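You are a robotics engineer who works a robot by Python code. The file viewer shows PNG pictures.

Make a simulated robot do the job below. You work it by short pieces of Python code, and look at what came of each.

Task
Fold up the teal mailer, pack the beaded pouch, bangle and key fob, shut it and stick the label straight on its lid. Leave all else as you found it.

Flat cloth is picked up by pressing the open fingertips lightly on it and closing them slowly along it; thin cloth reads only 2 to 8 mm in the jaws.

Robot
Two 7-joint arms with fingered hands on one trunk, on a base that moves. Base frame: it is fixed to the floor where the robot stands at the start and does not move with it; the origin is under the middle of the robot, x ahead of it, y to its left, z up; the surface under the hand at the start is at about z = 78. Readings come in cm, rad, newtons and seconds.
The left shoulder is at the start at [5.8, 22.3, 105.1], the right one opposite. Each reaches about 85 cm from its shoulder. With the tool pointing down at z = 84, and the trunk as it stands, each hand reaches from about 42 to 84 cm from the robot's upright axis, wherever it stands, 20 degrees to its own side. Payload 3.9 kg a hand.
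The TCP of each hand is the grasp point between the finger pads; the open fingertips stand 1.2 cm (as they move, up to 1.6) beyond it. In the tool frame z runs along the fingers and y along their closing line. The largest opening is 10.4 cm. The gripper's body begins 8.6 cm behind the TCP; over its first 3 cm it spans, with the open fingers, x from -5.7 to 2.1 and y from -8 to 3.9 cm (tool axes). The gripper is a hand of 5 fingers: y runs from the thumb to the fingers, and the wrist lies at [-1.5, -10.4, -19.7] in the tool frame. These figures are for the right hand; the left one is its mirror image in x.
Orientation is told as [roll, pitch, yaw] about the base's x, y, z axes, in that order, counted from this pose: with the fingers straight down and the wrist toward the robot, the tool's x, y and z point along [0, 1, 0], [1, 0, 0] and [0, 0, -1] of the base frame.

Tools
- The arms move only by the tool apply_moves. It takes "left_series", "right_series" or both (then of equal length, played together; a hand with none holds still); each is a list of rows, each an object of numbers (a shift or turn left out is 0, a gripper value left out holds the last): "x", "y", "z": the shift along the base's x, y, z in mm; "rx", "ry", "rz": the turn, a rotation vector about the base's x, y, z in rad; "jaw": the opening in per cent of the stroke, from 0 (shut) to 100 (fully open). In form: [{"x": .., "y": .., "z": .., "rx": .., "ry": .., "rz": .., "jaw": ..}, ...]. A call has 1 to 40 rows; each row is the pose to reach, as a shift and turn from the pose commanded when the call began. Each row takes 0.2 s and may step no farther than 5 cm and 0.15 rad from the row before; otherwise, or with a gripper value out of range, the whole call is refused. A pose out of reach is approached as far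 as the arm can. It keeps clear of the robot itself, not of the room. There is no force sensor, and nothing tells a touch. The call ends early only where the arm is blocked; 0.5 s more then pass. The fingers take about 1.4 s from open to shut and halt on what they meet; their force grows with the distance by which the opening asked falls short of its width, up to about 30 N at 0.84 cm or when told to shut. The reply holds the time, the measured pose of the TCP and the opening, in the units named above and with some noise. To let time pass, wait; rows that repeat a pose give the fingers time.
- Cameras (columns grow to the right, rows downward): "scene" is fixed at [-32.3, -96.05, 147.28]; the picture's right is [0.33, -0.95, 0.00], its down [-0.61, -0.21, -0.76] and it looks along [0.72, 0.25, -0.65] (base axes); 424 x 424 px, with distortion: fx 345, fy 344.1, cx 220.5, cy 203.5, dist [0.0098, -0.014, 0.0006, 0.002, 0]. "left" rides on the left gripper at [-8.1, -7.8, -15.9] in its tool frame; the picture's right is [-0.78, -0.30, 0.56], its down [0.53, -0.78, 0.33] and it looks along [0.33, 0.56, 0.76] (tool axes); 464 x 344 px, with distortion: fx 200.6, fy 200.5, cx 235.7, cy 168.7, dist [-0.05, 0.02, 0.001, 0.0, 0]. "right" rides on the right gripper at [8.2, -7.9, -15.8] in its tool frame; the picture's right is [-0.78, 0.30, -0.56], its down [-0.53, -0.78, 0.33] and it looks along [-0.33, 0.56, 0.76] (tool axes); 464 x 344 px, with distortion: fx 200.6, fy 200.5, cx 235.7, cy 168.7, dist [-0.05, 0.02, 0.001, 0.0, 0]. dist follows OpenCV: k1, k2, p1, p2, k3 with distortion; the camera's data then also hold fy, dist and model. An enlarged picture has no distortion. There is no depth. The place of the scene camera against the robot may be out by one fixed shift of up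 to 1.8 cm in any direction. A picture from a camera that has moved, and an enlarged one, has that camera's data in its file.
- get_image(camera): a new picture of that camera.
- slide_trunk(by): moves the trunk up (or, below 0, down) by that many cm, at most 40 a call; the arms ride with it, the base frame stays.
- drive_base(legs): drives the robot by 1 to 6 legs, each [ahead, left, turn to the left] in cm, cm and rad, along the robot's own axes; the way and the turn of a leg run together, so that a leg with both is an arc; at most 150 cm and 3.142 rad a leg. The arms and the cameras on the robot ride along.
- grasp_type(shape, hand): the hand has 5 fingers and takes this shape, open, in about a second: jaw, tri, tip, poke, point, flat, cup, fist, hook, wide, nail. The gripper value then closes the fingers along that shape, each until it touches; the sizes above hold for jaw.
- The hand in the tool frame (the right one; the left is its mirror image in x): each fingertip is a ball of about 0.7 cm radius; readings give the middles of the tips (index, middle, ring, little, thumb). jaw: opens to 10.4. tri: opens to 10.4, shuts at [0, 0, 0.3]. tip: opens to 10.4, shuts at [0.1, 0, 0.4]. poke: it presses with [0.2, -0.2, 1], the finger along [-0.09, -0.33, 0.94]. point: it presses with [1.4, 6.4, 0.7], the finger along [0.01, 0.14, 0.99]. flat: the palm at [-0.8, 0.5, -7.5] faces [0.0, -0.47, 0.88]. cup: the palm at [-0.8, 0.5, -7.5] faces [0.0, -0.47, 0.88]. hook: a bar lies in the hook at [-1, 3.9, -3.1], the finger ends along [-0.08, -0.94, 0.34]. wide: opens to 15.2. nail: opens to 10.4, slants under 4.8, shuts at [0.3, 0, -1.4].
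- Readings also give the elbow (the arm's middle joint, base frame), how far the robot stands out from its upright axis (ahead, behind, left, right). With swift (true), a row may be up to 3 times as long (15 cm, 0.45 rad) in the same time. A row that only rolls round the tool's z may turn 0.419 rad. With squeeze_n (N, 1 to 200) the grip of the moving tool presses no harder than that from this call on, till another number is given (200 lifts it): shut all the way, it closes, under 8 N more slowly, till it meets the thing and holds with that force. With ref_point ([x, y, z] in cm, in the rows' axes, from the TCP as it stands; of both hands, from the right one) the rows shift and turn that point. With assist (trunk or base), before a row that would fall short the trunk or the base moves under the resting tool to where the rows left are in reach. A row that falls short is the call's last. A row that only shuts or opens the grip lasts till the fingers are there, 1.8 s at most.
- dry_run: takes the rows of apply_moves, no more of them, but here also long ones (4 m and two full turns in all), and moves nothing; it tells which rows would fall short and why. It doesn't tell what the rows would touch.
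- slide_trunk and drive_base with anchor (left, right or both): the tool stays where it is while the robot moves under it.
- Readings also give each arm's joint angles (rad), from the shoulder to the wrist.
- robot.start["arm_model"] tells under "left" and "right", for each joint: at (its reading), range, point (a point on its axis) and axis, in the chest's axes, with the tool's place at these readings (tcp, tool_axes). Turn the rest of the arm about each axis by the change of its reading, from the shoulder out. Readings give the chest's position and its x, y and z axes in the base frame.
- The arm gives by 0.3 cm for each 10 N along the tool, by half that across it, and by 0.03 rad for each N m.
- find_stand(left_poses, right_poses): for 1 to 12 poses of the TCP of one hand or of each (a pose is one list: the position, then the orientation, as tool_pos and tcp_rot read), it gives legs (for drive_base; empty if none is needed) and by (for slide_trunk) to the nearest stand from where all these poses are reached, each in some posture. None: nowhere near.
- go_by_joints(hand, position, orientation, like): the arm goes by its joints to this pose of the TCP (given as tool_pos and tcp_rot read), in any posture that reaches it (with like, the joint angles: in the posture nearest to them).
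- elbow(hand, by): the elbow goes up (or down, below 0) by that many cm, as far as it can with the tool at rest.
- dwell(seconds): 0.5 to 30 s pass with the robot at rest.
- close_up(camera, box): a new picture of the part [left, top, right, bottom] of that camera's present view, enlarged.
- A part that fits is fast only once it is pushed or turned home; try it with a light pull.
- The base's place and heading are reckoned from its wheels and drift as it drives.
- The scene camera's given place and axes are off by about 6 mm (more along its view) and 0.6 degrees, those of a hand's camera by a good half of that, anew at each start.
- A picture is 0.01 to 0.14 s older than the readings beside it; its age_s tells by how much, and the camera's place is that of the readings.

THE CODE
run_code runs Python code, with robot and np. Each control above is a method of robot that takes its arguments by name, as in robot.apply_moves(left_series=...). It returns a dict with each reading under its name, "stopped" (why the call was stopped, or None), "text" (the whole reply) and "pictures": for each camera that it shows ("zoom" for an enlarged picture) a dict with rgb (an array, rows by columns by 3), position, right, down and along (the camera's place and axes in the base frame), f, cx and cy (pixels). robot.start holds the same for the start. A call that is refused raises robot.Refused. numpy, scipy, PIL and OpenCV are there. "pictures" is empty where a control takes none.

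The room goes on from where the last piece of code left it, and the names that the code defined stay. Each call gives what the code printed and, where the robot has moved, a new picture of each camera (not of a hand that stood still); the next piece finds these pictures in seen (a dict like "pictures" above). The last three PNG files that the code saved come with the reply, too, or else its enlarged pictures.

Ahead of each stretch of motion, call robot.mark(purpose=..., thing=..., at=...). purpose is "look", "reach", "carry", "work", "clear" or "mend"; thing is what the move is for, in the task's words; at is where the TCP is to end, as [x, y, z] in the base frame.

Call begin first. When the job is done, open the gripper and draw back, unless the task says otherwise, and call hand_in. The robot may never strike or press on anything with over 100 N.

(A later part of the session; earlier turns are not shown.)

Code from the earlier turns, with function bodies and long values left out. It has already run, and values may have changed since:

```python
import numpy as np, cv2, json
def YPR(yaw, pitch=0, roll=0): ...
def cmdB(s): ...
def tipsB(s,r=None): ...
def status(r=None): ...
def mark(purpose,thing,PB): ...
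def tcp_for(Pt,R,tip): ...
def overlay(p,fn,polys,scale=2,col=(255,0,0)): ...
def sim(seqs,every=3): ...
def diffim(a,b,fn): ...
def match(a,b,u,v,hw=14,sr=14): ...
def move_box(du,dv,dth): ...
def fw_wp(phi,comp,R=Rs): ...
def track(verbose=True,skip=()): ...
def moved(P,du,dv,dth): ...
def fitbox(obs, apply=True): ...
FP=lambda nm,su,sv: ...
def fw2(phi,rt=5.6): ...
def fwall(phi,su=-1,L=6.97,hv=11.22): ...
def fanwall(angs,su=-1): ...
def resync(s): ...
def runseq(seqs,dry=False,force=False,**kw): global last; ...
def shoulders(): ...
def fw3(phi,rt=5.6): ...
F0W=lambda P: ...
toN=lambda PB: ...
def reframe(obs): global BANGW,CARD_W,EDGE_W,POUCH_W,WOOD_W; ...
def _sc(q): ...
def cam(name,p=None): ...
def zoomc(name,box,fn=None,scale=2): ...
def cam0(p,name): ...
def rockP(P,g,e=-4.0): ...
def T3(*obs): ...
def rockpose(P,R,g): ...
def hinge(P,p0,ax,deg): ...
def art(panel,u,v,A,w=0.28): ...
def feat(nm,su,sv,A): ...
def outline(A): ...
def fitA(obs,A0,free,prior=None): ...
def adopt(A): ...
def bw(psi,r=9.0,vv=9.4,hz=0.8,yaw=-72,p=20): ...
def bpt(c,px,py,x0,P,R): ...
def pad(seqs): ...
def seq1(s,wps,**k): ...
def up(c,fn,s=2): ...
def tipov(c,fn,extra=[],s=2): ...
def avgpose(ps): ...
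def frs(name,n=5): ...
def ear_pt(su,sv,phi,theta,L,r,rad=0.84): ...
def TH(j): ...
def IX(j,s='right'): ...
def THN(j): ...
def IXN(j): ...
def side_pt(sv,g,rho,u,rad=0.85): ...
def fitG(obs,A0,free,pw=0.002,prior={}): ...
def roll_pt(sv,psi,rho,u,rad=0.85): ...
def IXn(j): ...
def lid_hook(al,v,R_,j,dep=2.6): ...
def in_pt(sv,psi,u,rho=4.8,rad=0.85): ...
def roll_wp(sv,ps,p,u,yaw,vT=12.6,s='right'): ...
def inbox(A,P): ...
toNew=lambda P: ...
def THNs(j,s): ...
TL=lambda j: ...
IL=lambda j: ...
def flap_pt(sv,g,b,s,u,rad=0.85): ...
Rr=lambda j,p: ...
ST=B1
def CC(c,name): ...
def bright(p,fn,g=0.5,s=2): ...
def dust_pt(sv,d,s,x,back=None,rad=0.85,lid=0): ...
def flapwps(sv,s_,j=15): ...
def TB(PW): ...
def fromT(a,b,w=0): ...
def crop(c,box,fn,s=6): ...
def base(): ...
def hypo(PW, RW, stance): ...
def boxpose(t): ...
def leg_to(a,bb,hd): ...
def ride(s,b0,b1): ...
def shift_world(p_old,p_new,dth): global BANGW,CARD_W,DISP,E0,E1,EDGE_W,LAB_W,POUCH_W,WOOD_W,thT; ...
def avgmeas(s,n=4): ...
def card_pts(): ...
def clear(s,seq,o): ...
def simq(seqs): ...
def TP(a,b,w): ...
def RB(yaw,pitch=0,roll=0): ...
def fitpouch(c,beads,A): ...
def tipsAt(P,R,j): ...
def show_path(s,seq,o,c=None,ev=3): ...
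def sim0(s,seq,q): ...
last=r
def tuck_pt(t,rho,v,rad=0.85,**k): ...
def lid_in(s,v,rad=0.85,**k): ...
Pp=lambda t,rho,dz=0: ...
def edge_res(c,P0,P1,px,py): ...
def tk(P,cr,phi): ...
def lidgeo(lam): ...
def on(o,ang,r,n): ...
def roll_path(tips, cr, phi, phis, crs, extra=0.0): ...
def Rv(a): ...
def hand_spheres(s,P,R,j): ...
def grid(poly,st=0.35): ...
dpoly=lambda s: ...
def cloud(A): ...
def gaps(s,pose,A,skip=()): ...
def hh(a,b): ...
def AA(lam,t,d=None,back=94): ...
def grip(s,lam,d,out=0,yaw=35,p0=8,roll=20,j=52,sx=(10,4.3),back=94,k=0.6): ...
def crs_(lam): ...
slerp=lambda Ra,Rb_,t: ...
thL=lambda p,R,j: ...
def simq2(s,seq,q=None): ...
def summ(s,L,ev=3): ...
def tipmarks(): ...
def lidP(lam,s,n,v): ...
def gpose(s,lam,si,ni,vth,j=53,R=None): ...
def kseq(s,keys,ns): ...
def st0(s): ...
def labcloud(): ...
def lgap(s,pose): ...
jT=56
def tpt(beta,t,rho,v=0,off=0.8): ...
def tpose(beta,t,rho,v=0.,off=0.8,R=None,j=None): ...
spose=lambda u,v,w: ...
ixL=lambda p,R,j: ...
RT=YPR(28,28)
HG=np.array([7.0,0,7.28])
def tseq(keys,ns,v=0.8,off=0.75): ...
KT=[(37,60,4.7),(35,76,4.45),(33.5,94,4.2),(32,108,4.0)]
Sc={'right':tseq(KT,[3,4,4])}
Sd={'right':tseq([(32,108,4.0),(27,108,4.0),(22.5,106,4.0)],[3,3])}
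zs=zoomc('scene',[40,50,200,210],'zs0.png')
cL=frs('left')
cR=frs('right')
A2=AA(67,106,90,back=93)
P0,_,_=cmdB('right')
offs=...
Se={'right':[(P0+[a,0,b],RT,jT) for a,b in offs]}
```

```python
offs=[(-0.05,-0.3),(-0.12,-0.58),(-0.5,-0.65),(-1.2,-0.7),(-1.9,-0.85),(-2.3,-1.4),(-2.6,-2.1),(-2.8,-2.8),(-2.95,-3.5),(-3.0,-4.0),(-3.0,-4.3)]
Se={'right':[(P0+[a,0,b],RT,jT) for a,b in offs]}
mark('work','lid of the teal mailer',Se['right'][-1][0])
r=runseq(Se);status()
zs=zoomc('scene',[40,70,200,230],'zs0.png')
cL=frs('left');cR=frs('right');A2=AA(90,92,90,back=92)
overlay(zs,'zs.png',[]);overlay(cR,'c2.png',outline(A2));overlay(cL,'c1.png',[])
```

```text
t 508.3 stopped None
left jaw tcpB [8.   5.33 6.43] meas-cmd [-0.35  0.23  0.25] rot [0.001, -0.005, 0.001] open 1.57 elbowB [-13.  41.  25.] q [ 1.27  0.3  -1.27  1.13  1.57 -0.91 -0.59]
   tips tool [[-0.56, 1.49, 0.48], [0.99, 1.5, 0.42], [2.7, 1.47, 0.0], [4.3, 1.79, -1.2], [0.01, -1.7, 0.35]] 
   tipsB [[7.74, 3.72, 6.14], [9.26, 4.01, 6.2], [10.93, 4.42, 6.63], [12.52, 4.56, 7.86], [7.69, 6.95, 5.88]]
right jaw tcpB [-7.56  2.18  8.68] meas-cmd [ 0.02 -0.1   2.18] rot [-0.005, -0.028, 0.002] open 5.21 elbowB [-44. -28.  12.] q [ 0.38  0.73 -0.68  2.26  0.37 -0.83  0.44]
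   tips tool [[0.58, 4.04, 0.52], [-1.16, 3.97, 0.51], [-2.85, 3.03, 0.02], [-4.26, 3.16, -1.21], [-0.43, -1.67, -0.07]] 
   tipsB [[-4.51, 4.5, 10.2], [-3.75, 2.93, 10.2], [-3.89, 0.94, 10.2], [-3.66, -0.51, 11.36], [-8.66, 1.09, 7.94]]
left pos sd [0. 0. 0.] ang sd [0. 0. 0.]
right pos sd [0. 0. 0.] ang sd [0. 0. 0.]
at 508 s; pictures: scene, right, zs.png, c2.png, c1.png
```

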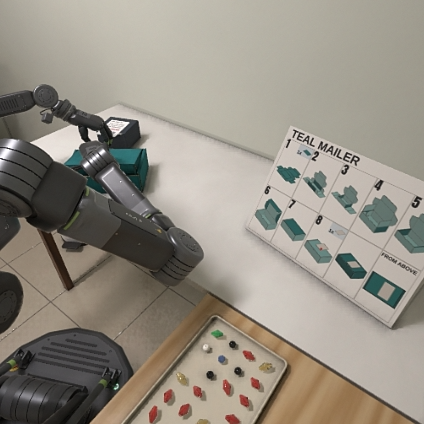

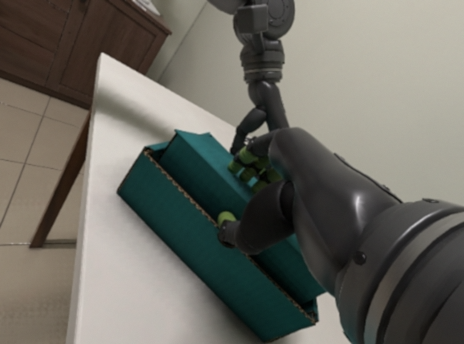

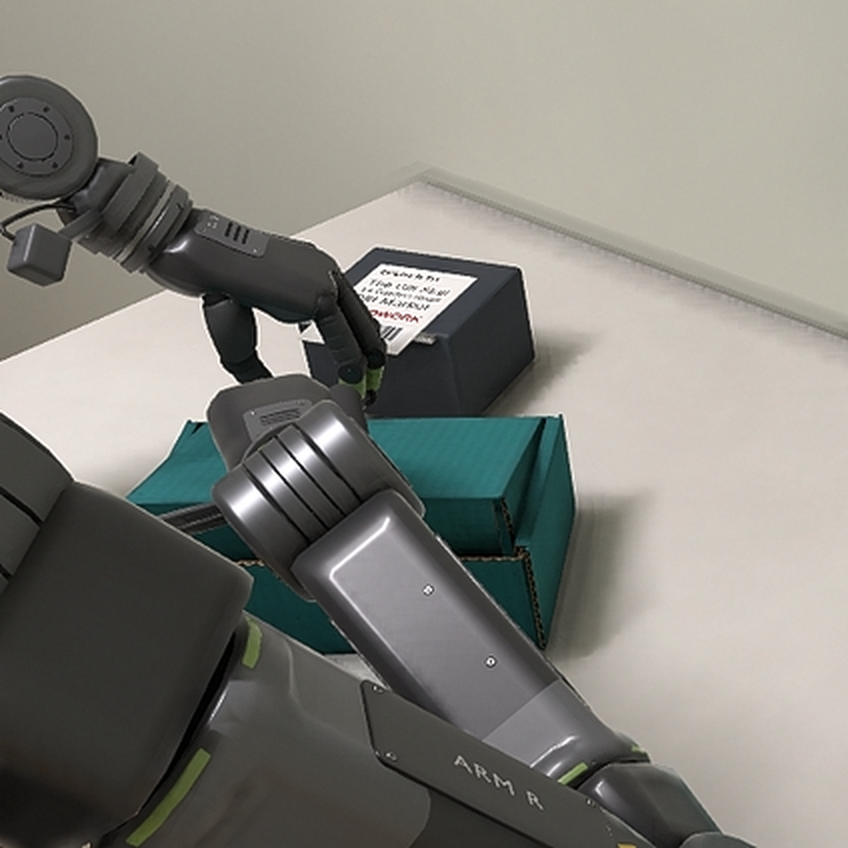

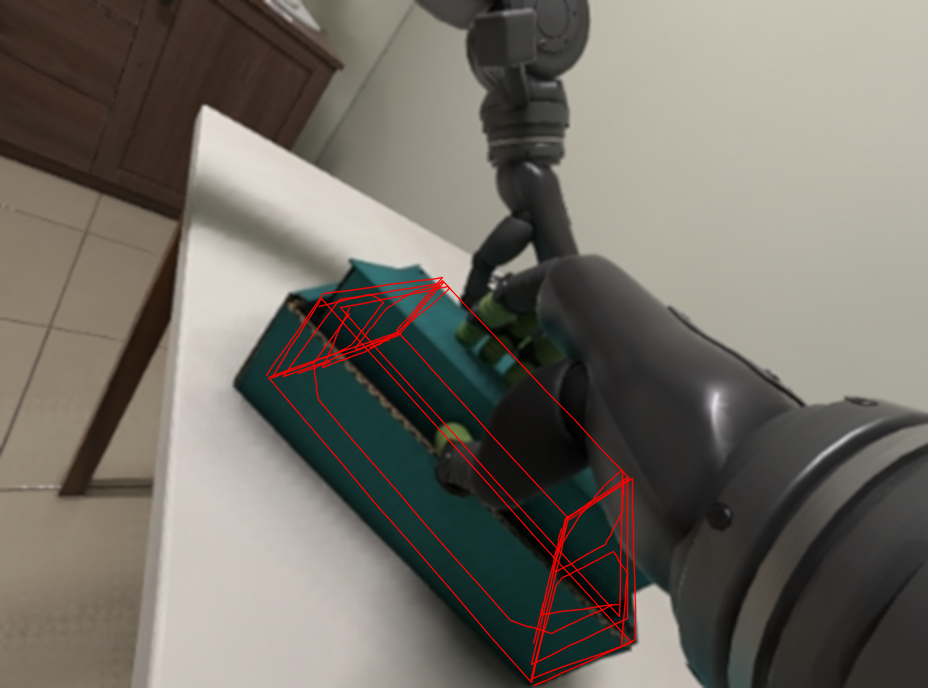

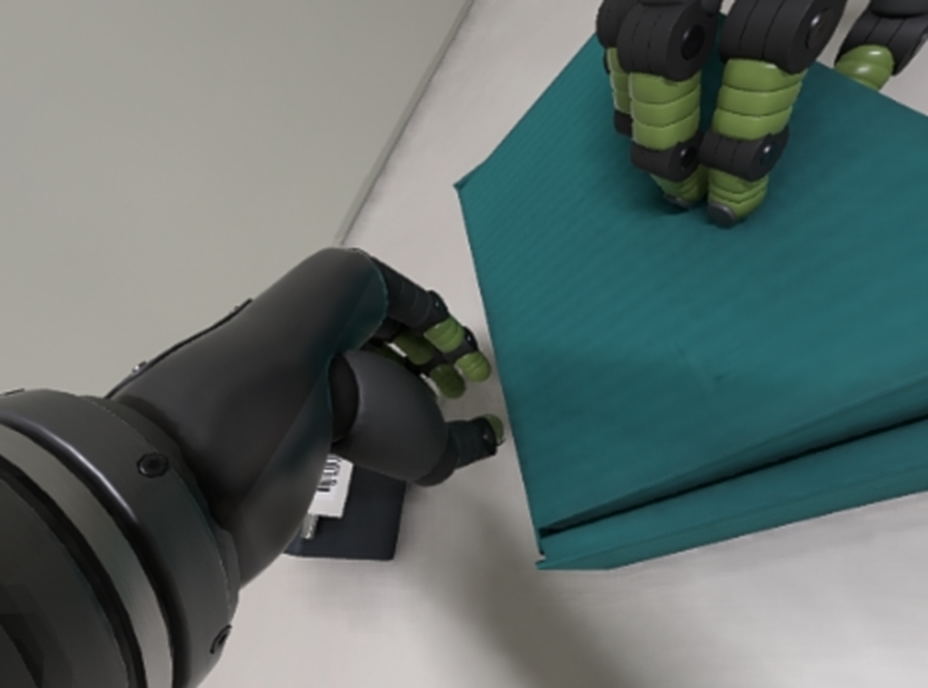

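```python
z1=zoomc('right',[120,110,260,250],'c1.png');z2=zoomc('scene',[110,140,160,200],'zs.png');z3=zoomc('right',[220,220,340,344],'c2.png')
obs=[(zs,'front',-14.41,-11.22,0.14,522,555),(zs,'base',-7.5,-11.74,0.0,544,651),(zs,'lid',28.9,-10.43,0.14,503,499),(zs,'lid',28.9,10.43,0.14,127,500),
(cR,'lid',28.9,10.43,0.14,349,259),(cR,'front',-14.41,-11.22,0.14,632,640),(cR,'front',-14.41,11.22,0.14,292,299),(cR,'base',-7.5,11.74,0,234,385),(cR,'base',-7.5,-11.74,0,531,684),
(cL,'back',14.41,11.22,0.14,540,562),(cL,'back',14.41,-11.22,0.14,458,187)]
A=fitG(obs,AA(79,95,90),['x','y','yaw','lid','back','front'],prior={'back':0.15})
print(art('lid',14.5,0,A,0.14),art('lid',28.85,0,A,0.14))
```

```text
{'x': -0.81, 'y': 0.67, 'yaw': 5.04, 'lid': 72.66, 'back': 93.99, 'front': 86.0} res [0.18 0.14 0.31 0.58 0.26 0.05 0.18 0.07 0.11 0.07 0.3 ]
[6.09 1.28 7.24] [-7.82  0.05 10.55]
at 508 s; pictures: c1.png, zs.png, c2.png
```

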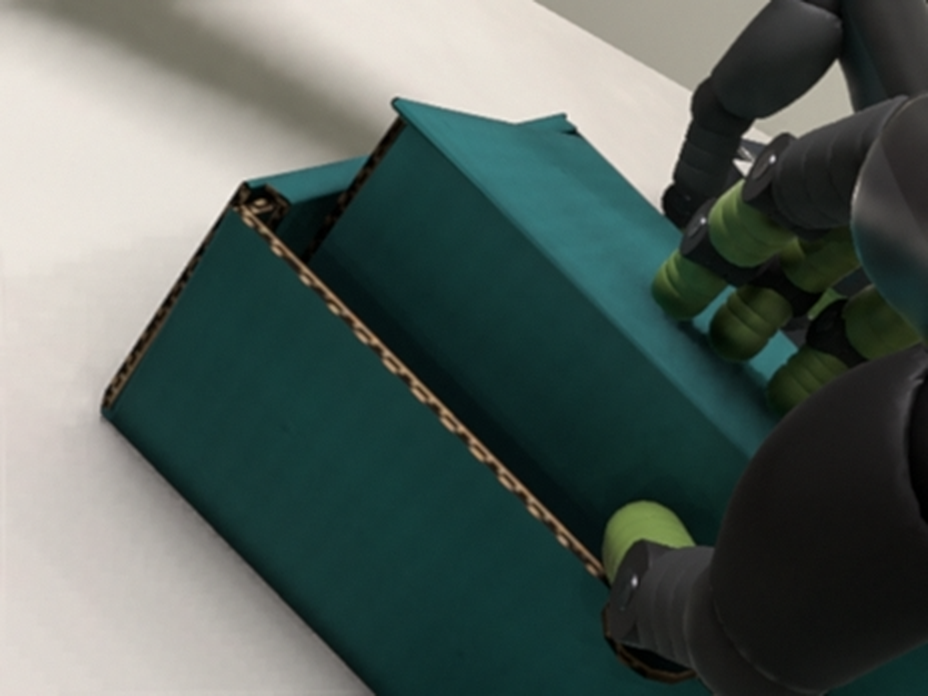

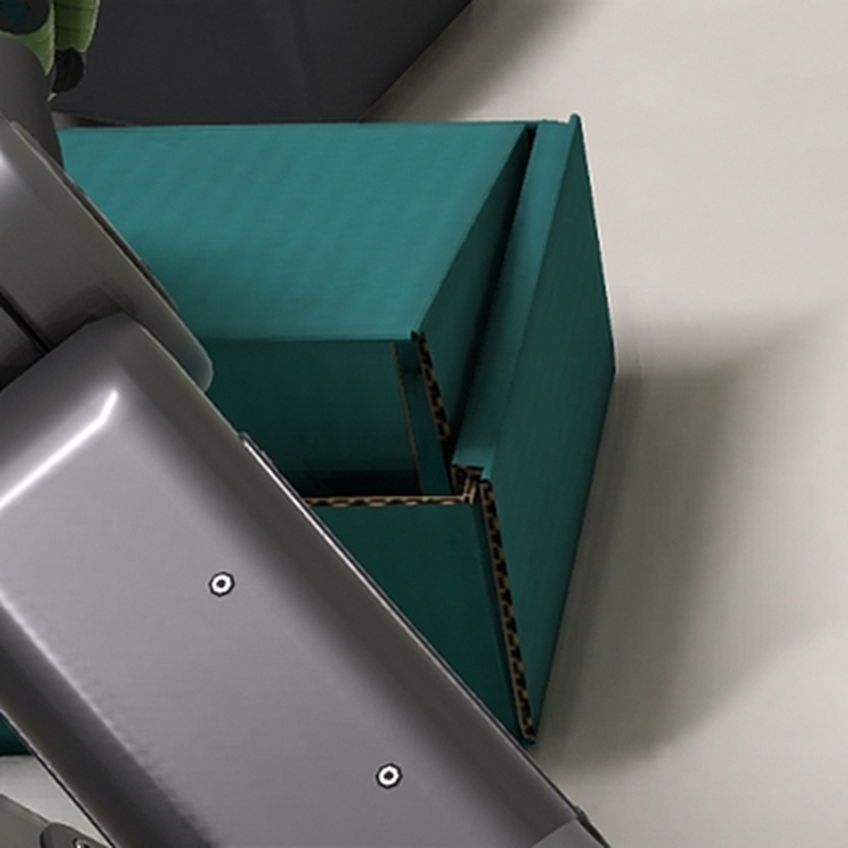

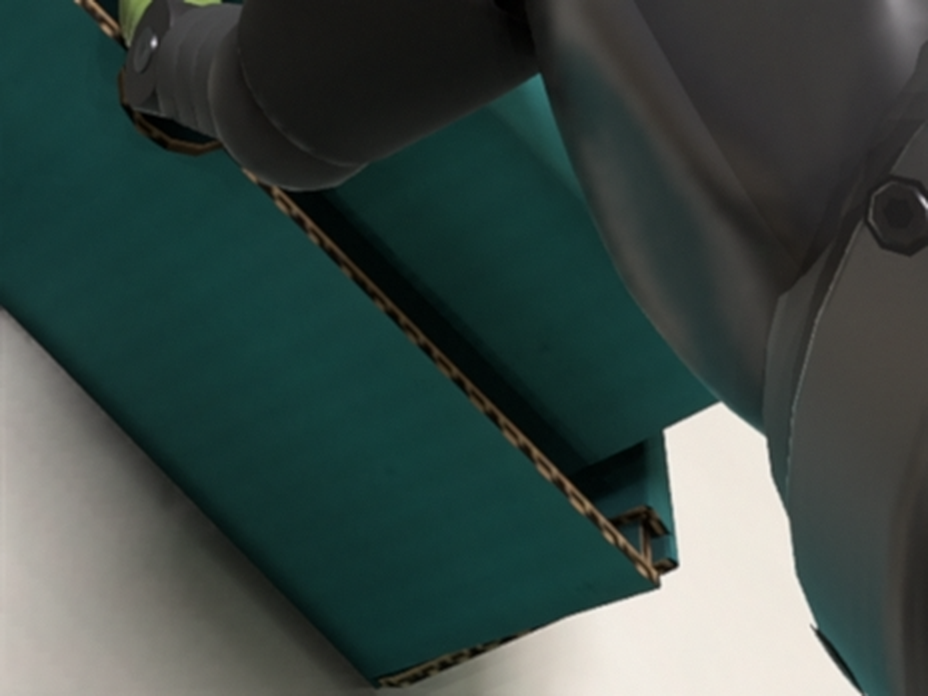

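```python
A['tuck']=98
adopt(A);ST.update(A);HG=np.array([6.95,0,7.25])
P0,RT,_=cmdB('right');ix0=P0+RT@IX(jT);print(ix0,tipsB('right',last).round(2))
ixR=lambda p,R,j:tcp_for(p,R,IX(j))
x0,y0=ix0[0]+0.2,ix0[1]
pts=[((x0,y0,9.3),56),((x0+0.1,y0,10.7),56),((x0+0.15,y0,11.4),60),((x0+0.15,y0,11.5),72),((x0+0.1,y0,11.2),84),((x0,y0,10.5),86),((x0-0.1,y0,9.8),86),((x0-0.2,y0,9.35),86)]
Sf={'right':[(ixR(p,RT,j),RT,j) for p,j in pts]}
for p in Sf['right']: print((p[0]+RT@TH(p[2])).round(1),gaps('right',p,AA(78,98,90),skip=('I0','M0')))
runseq(Sf,dry=True)
```

```text
[-3.73  4.06  7.88] [[-3.35  4.14 10.2 ]
 [-2.72  2.51 10.2 ]
 [-3.04  0.54 10.2 ]
 [-2.94 -0.93 11.36]
 [-7.78  1.11  7.94]]
[-9.3  1.   6. ] {'lid': (-0.4, 'R0'), 'tuck': (1.2, 'T0'), 'front': (0.6, 'T0')}
[-9.2  1.   7.4] {'lid': (1.0, 'R0'), 'tuck': (1.2, 'T0'), 'front': (0.5, 'T0')}
[-9.5  0.8  7.9] {'tuck': (1.5, 'T0'), 'front': (0.9, 'T0')}
[-10.5   0.4   7.4] {}
[-11.6  -0.    6.5] {'lid': (1.5, 'R0')}
[-11.8  -0.1   5.7] {'lid': (0.8, 'R0')}
[-11.9  -0.1   5. ] {'lid': (0.1, 'R0')}
[-12.   -0.1   4.6] {'lid': (-0.4, 'R0')}
DRY 8 every row is in reach
at 508 s; pictures: scene
```

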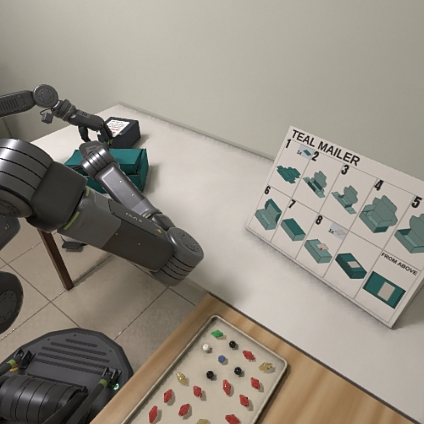

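```python
mark('mend','lid of the teal mailer',Sf['right'][-1][0])
r=runseq(Sf);status()
zs=zoomc('scene',[40,70,200,230],'zs0.png')
cL=frs('left');cR=frs('right');A2=AA(82.5,96,90,back=93)
overlay(zs,'zs.png',outline(A2));overlay(cR,'c2.png',outline(A2));overlay(cL,'c1.png',outline(A2))
```

```text
t 510.4 stopped None
left jaw tcpB [9.4  3.87 6.23] meas-cmd [-0.12  0.26  0.05] rot [0.0, -0.003, 0.001] open 1.57 elbowB [-8. 41. 25.] q [ 1.27  0.3  -1.27  1.13  1.57 -0.91 -0.59]
   tips tool [[-0.56, 1.49, 0.48], [0.99, 1.5, 0.42], [2.7, 1.47, 0.0], [4.3, 1.79, -1.2], [0.01, -1.7, 0.35]] 
   tipsB [[9.0, 2.28, 5.94], [10.54, 2.44, 6.0], [12.23, 2.7, 6.42], [13.84, 2.69, 7.66], [9.24, 5.5, 5.68]]
right jaw tcpB [-7.88  1.74  7.32] meas-cmd [-0.02  0.08  0.08] rot [0.0, -0.012, 0.001] open 9.32 elbowB [-47. -26.  12.] q [ 0.31  0.75 -0.66  2.28  0.35 -0.79  0.44]
   tips tool [[0.59, 6.07, 0.08], [-1.11, 6.02, 0.24], [-2.77, 5.4, -0.01], [-4.27, 5.06, -1.63], [-0.07, -5.28, 0.32]] 
   tipsB [[-3.18, 4.4, 10.16], [-2.48, 2.84, 10.0], [-2.44, 1.06, 9.93], [-2.85, -0.74, 11.2], [-11.97, -0.09, 4.51]]
left pos sd [0. 0. 0.] ang sd [0. 0. 0.]
right pos sd [0. 0. 0.] ang sd [0. 0. 0.]
at 511 s; pictures: scene, right, zs.png, c2.png, c1.png
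```

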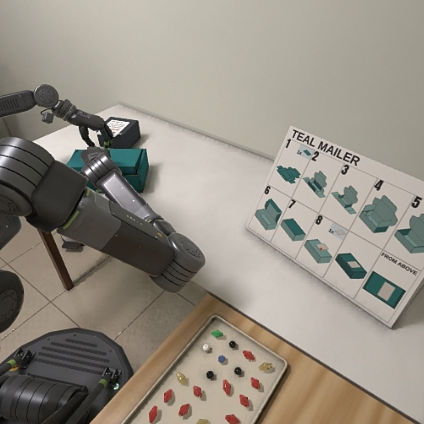

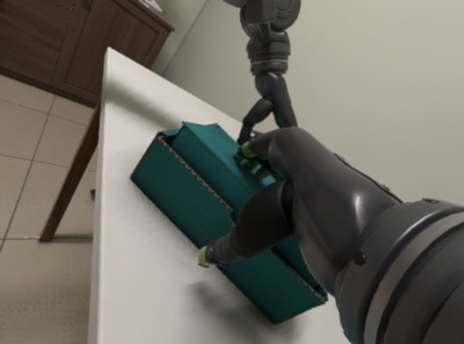

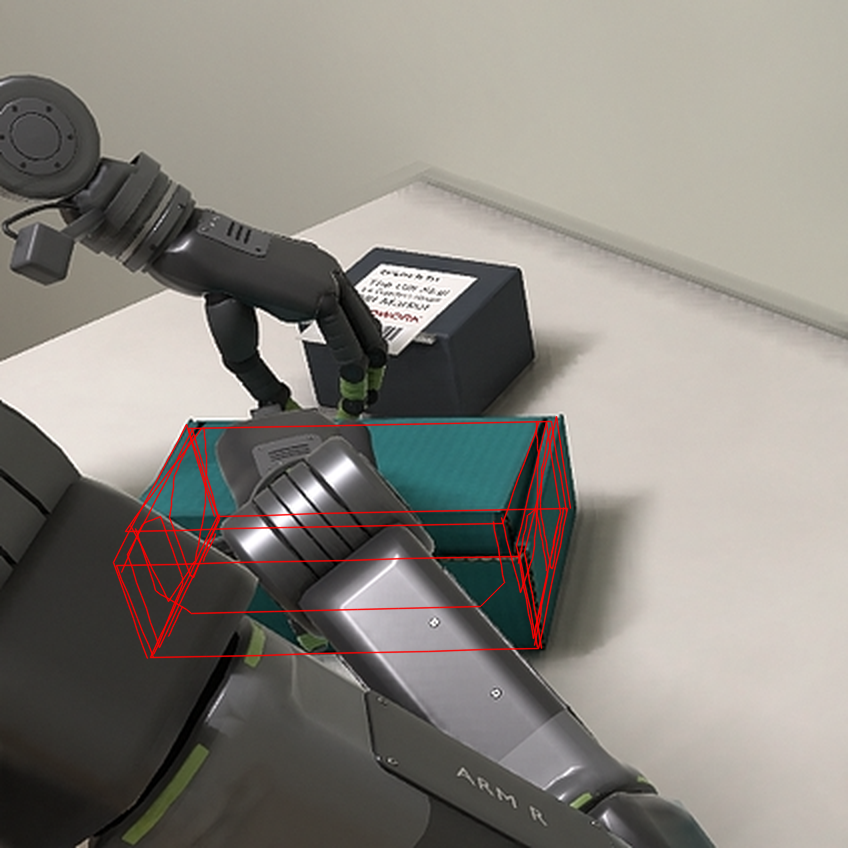

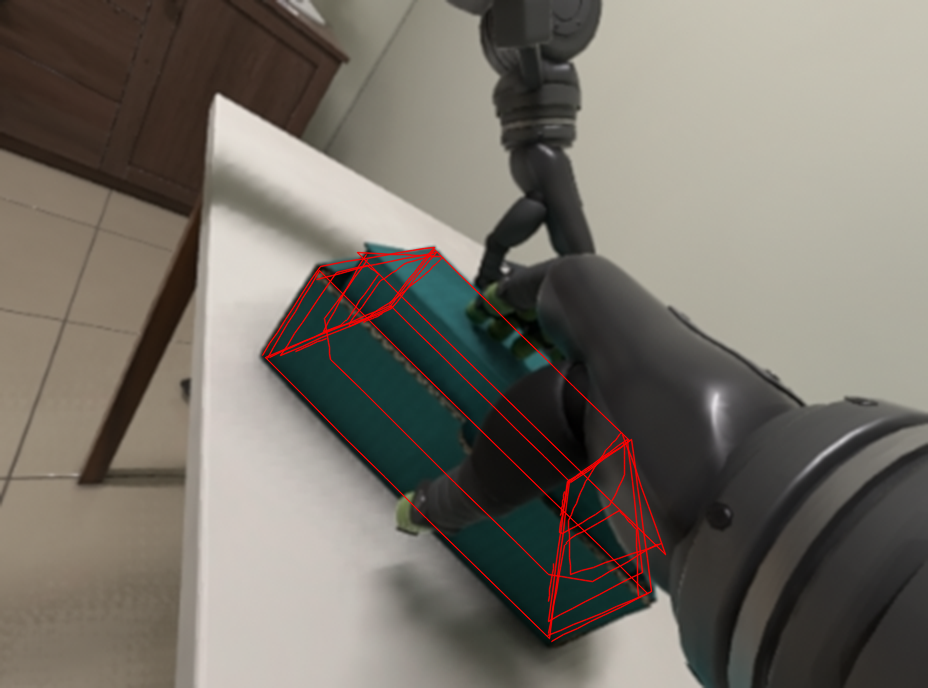

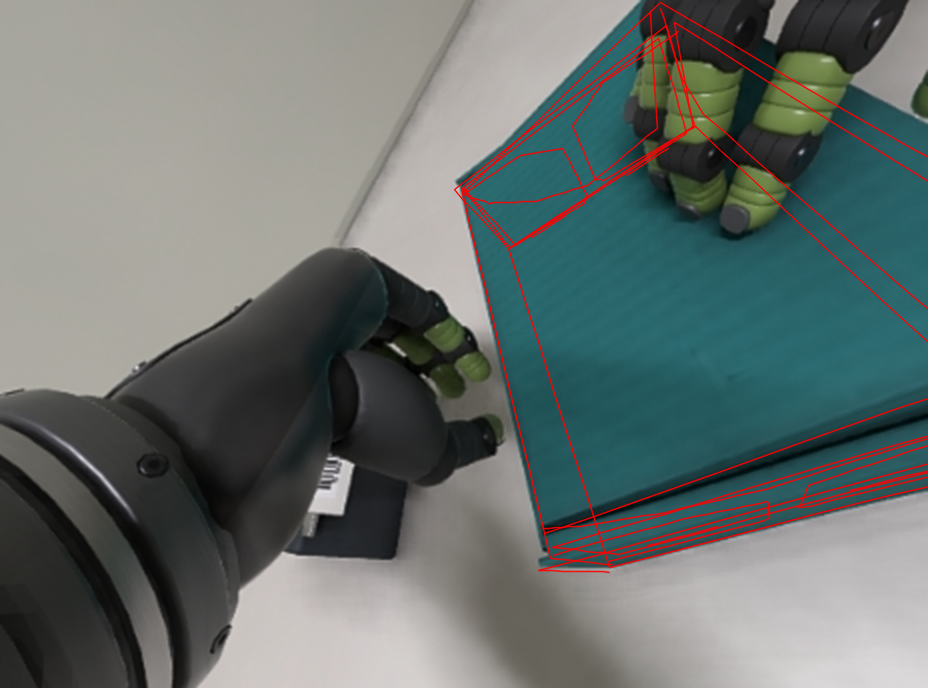

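```python
P0,RT,j0=cmdB('right');ix0=P0+RT@IX(j0)
RP=YPR(23,3);jP=8
mid=lambda p,R,j:tcp_for(p,R,[0.2,0,0.33])
Rm=slerp(RT,RP,.55)
wr=[(ixR(ix0+[0,0,2.2],slerp(RT,RP,.1),86),slerp(RT,RP,.1),86,1.3),(ixR(ix0+[0.2,0,4.0],Rm,70),Rm,70,1.5),(mid([-5.0,0.8,12.3],RP,20),RP,20,1.5),(mid([-4.85,0.5,10.6],RP,jP),RP,jP,0.9),(mid([-5.0,0.5,8.9],RP,jP),RP,jP,0.45)]
Sg={'right':seq1('right',wr)}
for p in Sg['right']: print((p[0]+p[1]@TH(p[2])).round(1),(p[0]+p[1]@IX(p[2])).round(1),round(p[2]),gaps('right',p,AA(79,98,90)),hh(cmdB('left'),p)[0])
summ('right',simq2('right',Sg['right']),4)
runseq(Sg,dry=True)
```

```text
[-12.1  -0.1   5.2] [-3.8  4.1  9.9] 86 {'lid': (-0.3, 'I0')} 9.7
[-12.2  -0.2   6.5] [-3.7  4.1 11. ] 86 {'lid': (0.8, 'I0')} 9.4
[-12.1  -0.1   8.3] [-3.8  4.1 12.1] 82 {} 8.6
[-11.6   0.1  10.5] [-3.6  4.1 13.2] 75 {} 7.7
[-10.8   0.2  11.4] [-3.6  4.  13.2] 65 {} 7.3
[-9.5  0.2 11.8] [-3.5  3.4 12.9] 52 {} 7.5
[-8.2  0.  12. ] [-3.3  2.7 12.6] 39 {'lid': (1.5, 'T0'), 'tuck': (1.5, 'T0')} 7.8
[-7.  -0.1 12.2] [-3.4  2.1 12.4] 26 {'lid': (1.4, 'T0'), 'tuck': (1.5, 'T0')} 7.6
[-6.4 -0.2 12. ] [-3.7  1.7 12.1] 17 {'lid': (1.3, 'T0'), 'tuck': (1.4, 'T0')} 7.6
[-6.  -0.2 11. ] [-3.9  1.4 11. ] 11 {'lid': (0.4, 'T0'), 'tuck': (0.6, 'T0')} 7.6
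[-5.9 -0.2 10.3] [-4.   1.3 10.3] 8 {'lid': (-0.2, 'T0'), 'tuck': (0.4, 'T0')} 7.7
[-5.9 -0.2  9.8] [-4.   1.3  9.8] 8 {'lid': (-0.7, 'T0'), 'tuck': (0.2, 'T1')} 7.7
[-5.9 -0.2  9.3] [-4.   1.3  9.3] 8 {'lid': (-0.7, 'I0'), 'tuck': (-0.2, 'T1')} 7.8
[-6.  -0.2  9. ] [-4.1  1.3  9. ] 8 {'lid': (-0.6, 'M0'), 'tuck': (-0.5, 'T1')} 7.9
[-6.  -0.2  8.9] [-4.1  1.3  8.9] 8 {'lid': (-0.6, 'T1'), 'tuck': (-0.6, 'T1')} 7.9
right max dq [0.14 0.04 0.02 0.06 0.11 0.17 0.02] q2max 0.77 err 0.0
   0 [ 0.3  0.8 -0.7  2.3  0.4 -0.8  0.4] elbow T [-66.  -5.] 13
   4 [ 0.7  0.7 -0.7  2.3  0.7 -1.3  0.5] elbow T [-61.   2.] 16
   8 [ 0.9  0.6 -0.7  2.1  0.8 -1.4  0.4] elbow T [-57.   5.] 17
   12 [ 0.8  0.6 -0.8  2.1  0.8 -1.4  0.4] elbow T [-58.   4.] 16
   14 [ 0.8  0.6 -0.8  2.1  0.8 -1.4  0.4] elbow T [-58.   3.] 16
DRY 15 every row is in reach
at 511 s; pictures: scene
```

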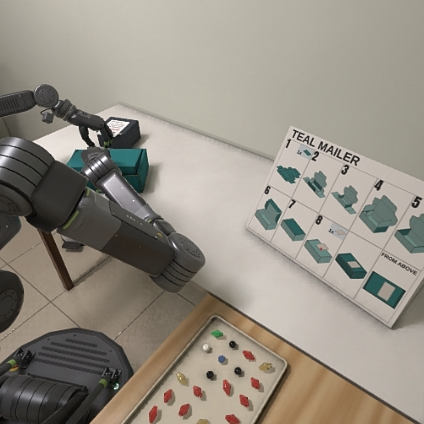

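```python
mark('work','lid of the teal mailer',Sg['right'][12][0])
r=runseq({'right':Sg['right'][:13]});status()
zs=zoomc('scene',[40,70,200,230],'zs0.png')
cL=frs('left');cR=frs('right');A2=AA(84.3,96,90,back=93)
overlay(zs,'zs.png',outline(A2));overlay(cR,'c2.png',outline(A2));overlay(cL,'c1.png',outline(A2))
```

```text
t 513.8 stopped None
left jaw tcpB [9.39 3.91 6.2 ] meas-cmd [-0.12  0.3   0.02] rot [0.0, -0.003, 0.001] open 1.57 elbowB [-8. 41. 25.] q [ 1.27  0.3  -1.27  1.14  1.57 -0.91 -0.59]
   tips tool [[-0.56, 1.49, 0.48], [0.99, 1.5, 0.42], [2.7, 1.47, 0.0], [4.3, 1.79, -1.2], [0.01, -1.7, 0.35]] 
   tipsB [[9.0, 2.32, 5.91], [10.54, 2.48, 5.97], [12.23, 2.74, 6.39], [13.84, 2.74, 7.63], [9.23, 5.55, 5.65]]
right jaw tcpB [-4.81  0.46  9.51] meas-cmd [ 0.01  0.16 -0.13] rot [-0.006, -0.009, 0.003] open 0.78 elbowB [-35. -24.  16.] q [ 0.78  0.61 -0.76  2.09  0.76 -1.4   0.38]
   tips tool [[0.63, 0.81, 0.31], [-1.11, 0.71, 0.16], [-2.68, 1.21, 0.05], [-4.36, 1.39, -1.18], [0.0, -0.09, -0.08]] 
   tipsB [[-4.3, 1.37, 9.25], [-3.72, -0.27, 9.41], [-2.65, -1.52, 9.56], [-1.89, -3.02, 10.81], [-4.9, 0.43, 9.59]]
left pos sd [0. 0. 0.] ang sd [0. 0. 0.]
right pos sd [0. 0. 0.] ang sd [0. 0. 0.]
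at 514 s; pictures: scene, right, zs.png, c2.png, c1.png
```

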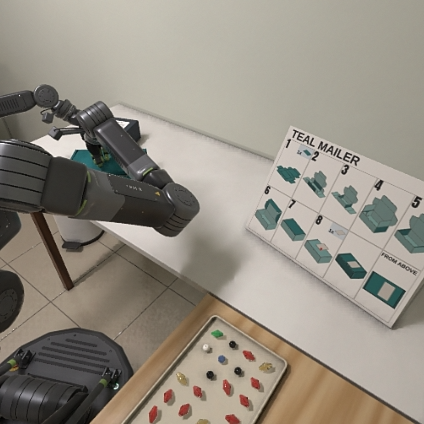

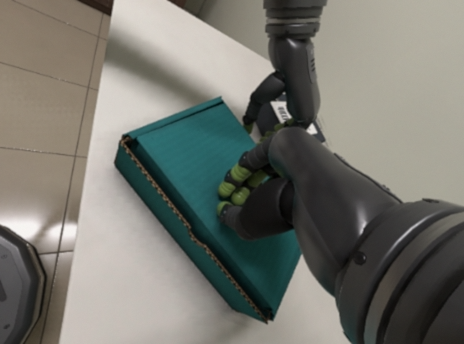

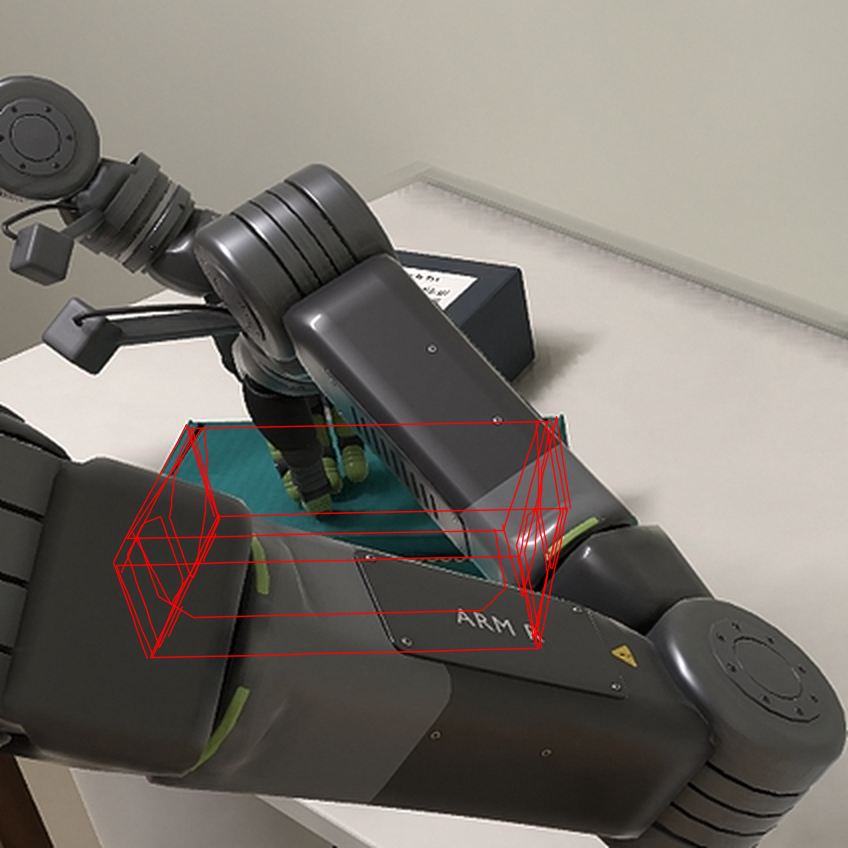

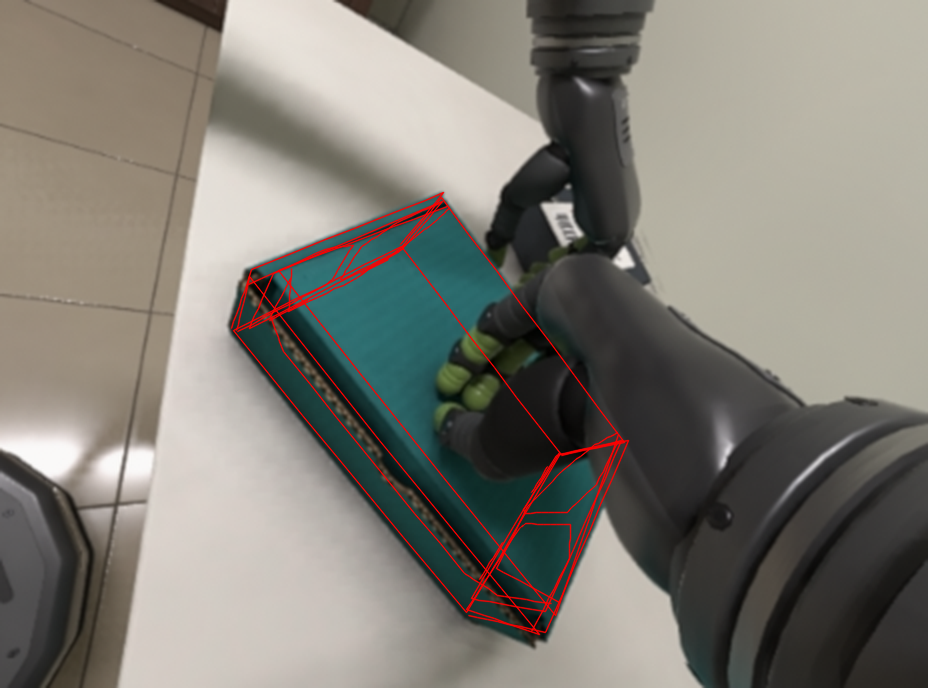

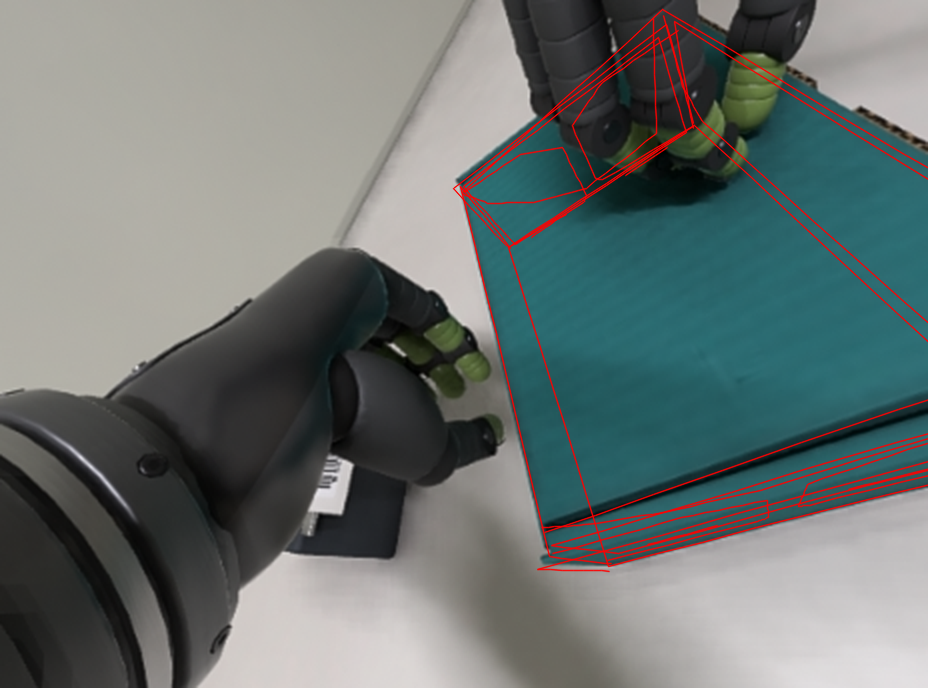

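```python
P0,RP,jP=cmdB('right')
Sh={'right':[(P0+[-0.03*k,0,-d],RP,jP) for k,d in enumerate((0.4,0.85,1.25,1.55,1.7),1)]}
mark('work','lid of the teal mailer',Sh['right'][-1][0])
r=runseq(Sh);status()
zs=zoomc('scene',[40,70,200,230],'zs0.png')
cL=frs('left');cR=frs('right');A2=AA(90,92,90,back=93)
overlay(zs,'zs.png',[]);z=zoomc('right',[100,90,300,330],'c2.png');overlay(cL,'c1.png',[])
```

```text
t 515.6 stopped None
left jaw tcpB [9.37 3.91 6.19] meas-cmd [-0.15  0.3   0.01] rot [0.0, -0.003, 0.001] open 1.57 elbowB [-8. 41. 25.] q [ 1.27  0.3  -1.27  1.13  1.57 -0.91 -0.59]
   tips tool [[-0.56, 1.49, 0.48], [0.99, 1.5, 0.42], [2.7, 1.47, 0.0], [4.3, 1.79, -1.2], [0.01, -1.7, 0.35]] 
   tipsB [[8.98, 2.32, 5.9], [10.52, 2.48, 5.96], [12.21, 2.74, 6.38], [13.81, 2.73, 7.62], [9.21, 5.54, 5.64]]
right jaw tcpB [-4.88  0.33  8.06] meas-cmd [0.1  0.02 0.12] rot [-0.004, -0.006, 0.003] open 1.05 elbowB [-36. -24.  15.] q [ 0.76  0.61 -0.77  2.07  0.74 -1.36  0.36]
   tips tool [[0.62, 1.1, 0.4], [-1.19, 1.05, 0.41], [-2.68, 1.21, 0.05], [-4.36, 1.39, -1.18], [0.01, -1.29, 0.29]] 
   tipsB [[-4.09, 1.34, 7.72], [-3.42, -0.35, 7.72], [-2.71, -1.66, 8.1], [-1.95, -3.15, 9.35], [-6.05, -0.16, 7.7]]
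left pos sd [0. 0. 0.] ang sd [0. 0. 0.]
right pos sd [0. 0. 0.] ang sd [0. 0. 0.]
at 516 s; pictures: scene, right, zs.png, c2.png, c1.png
```

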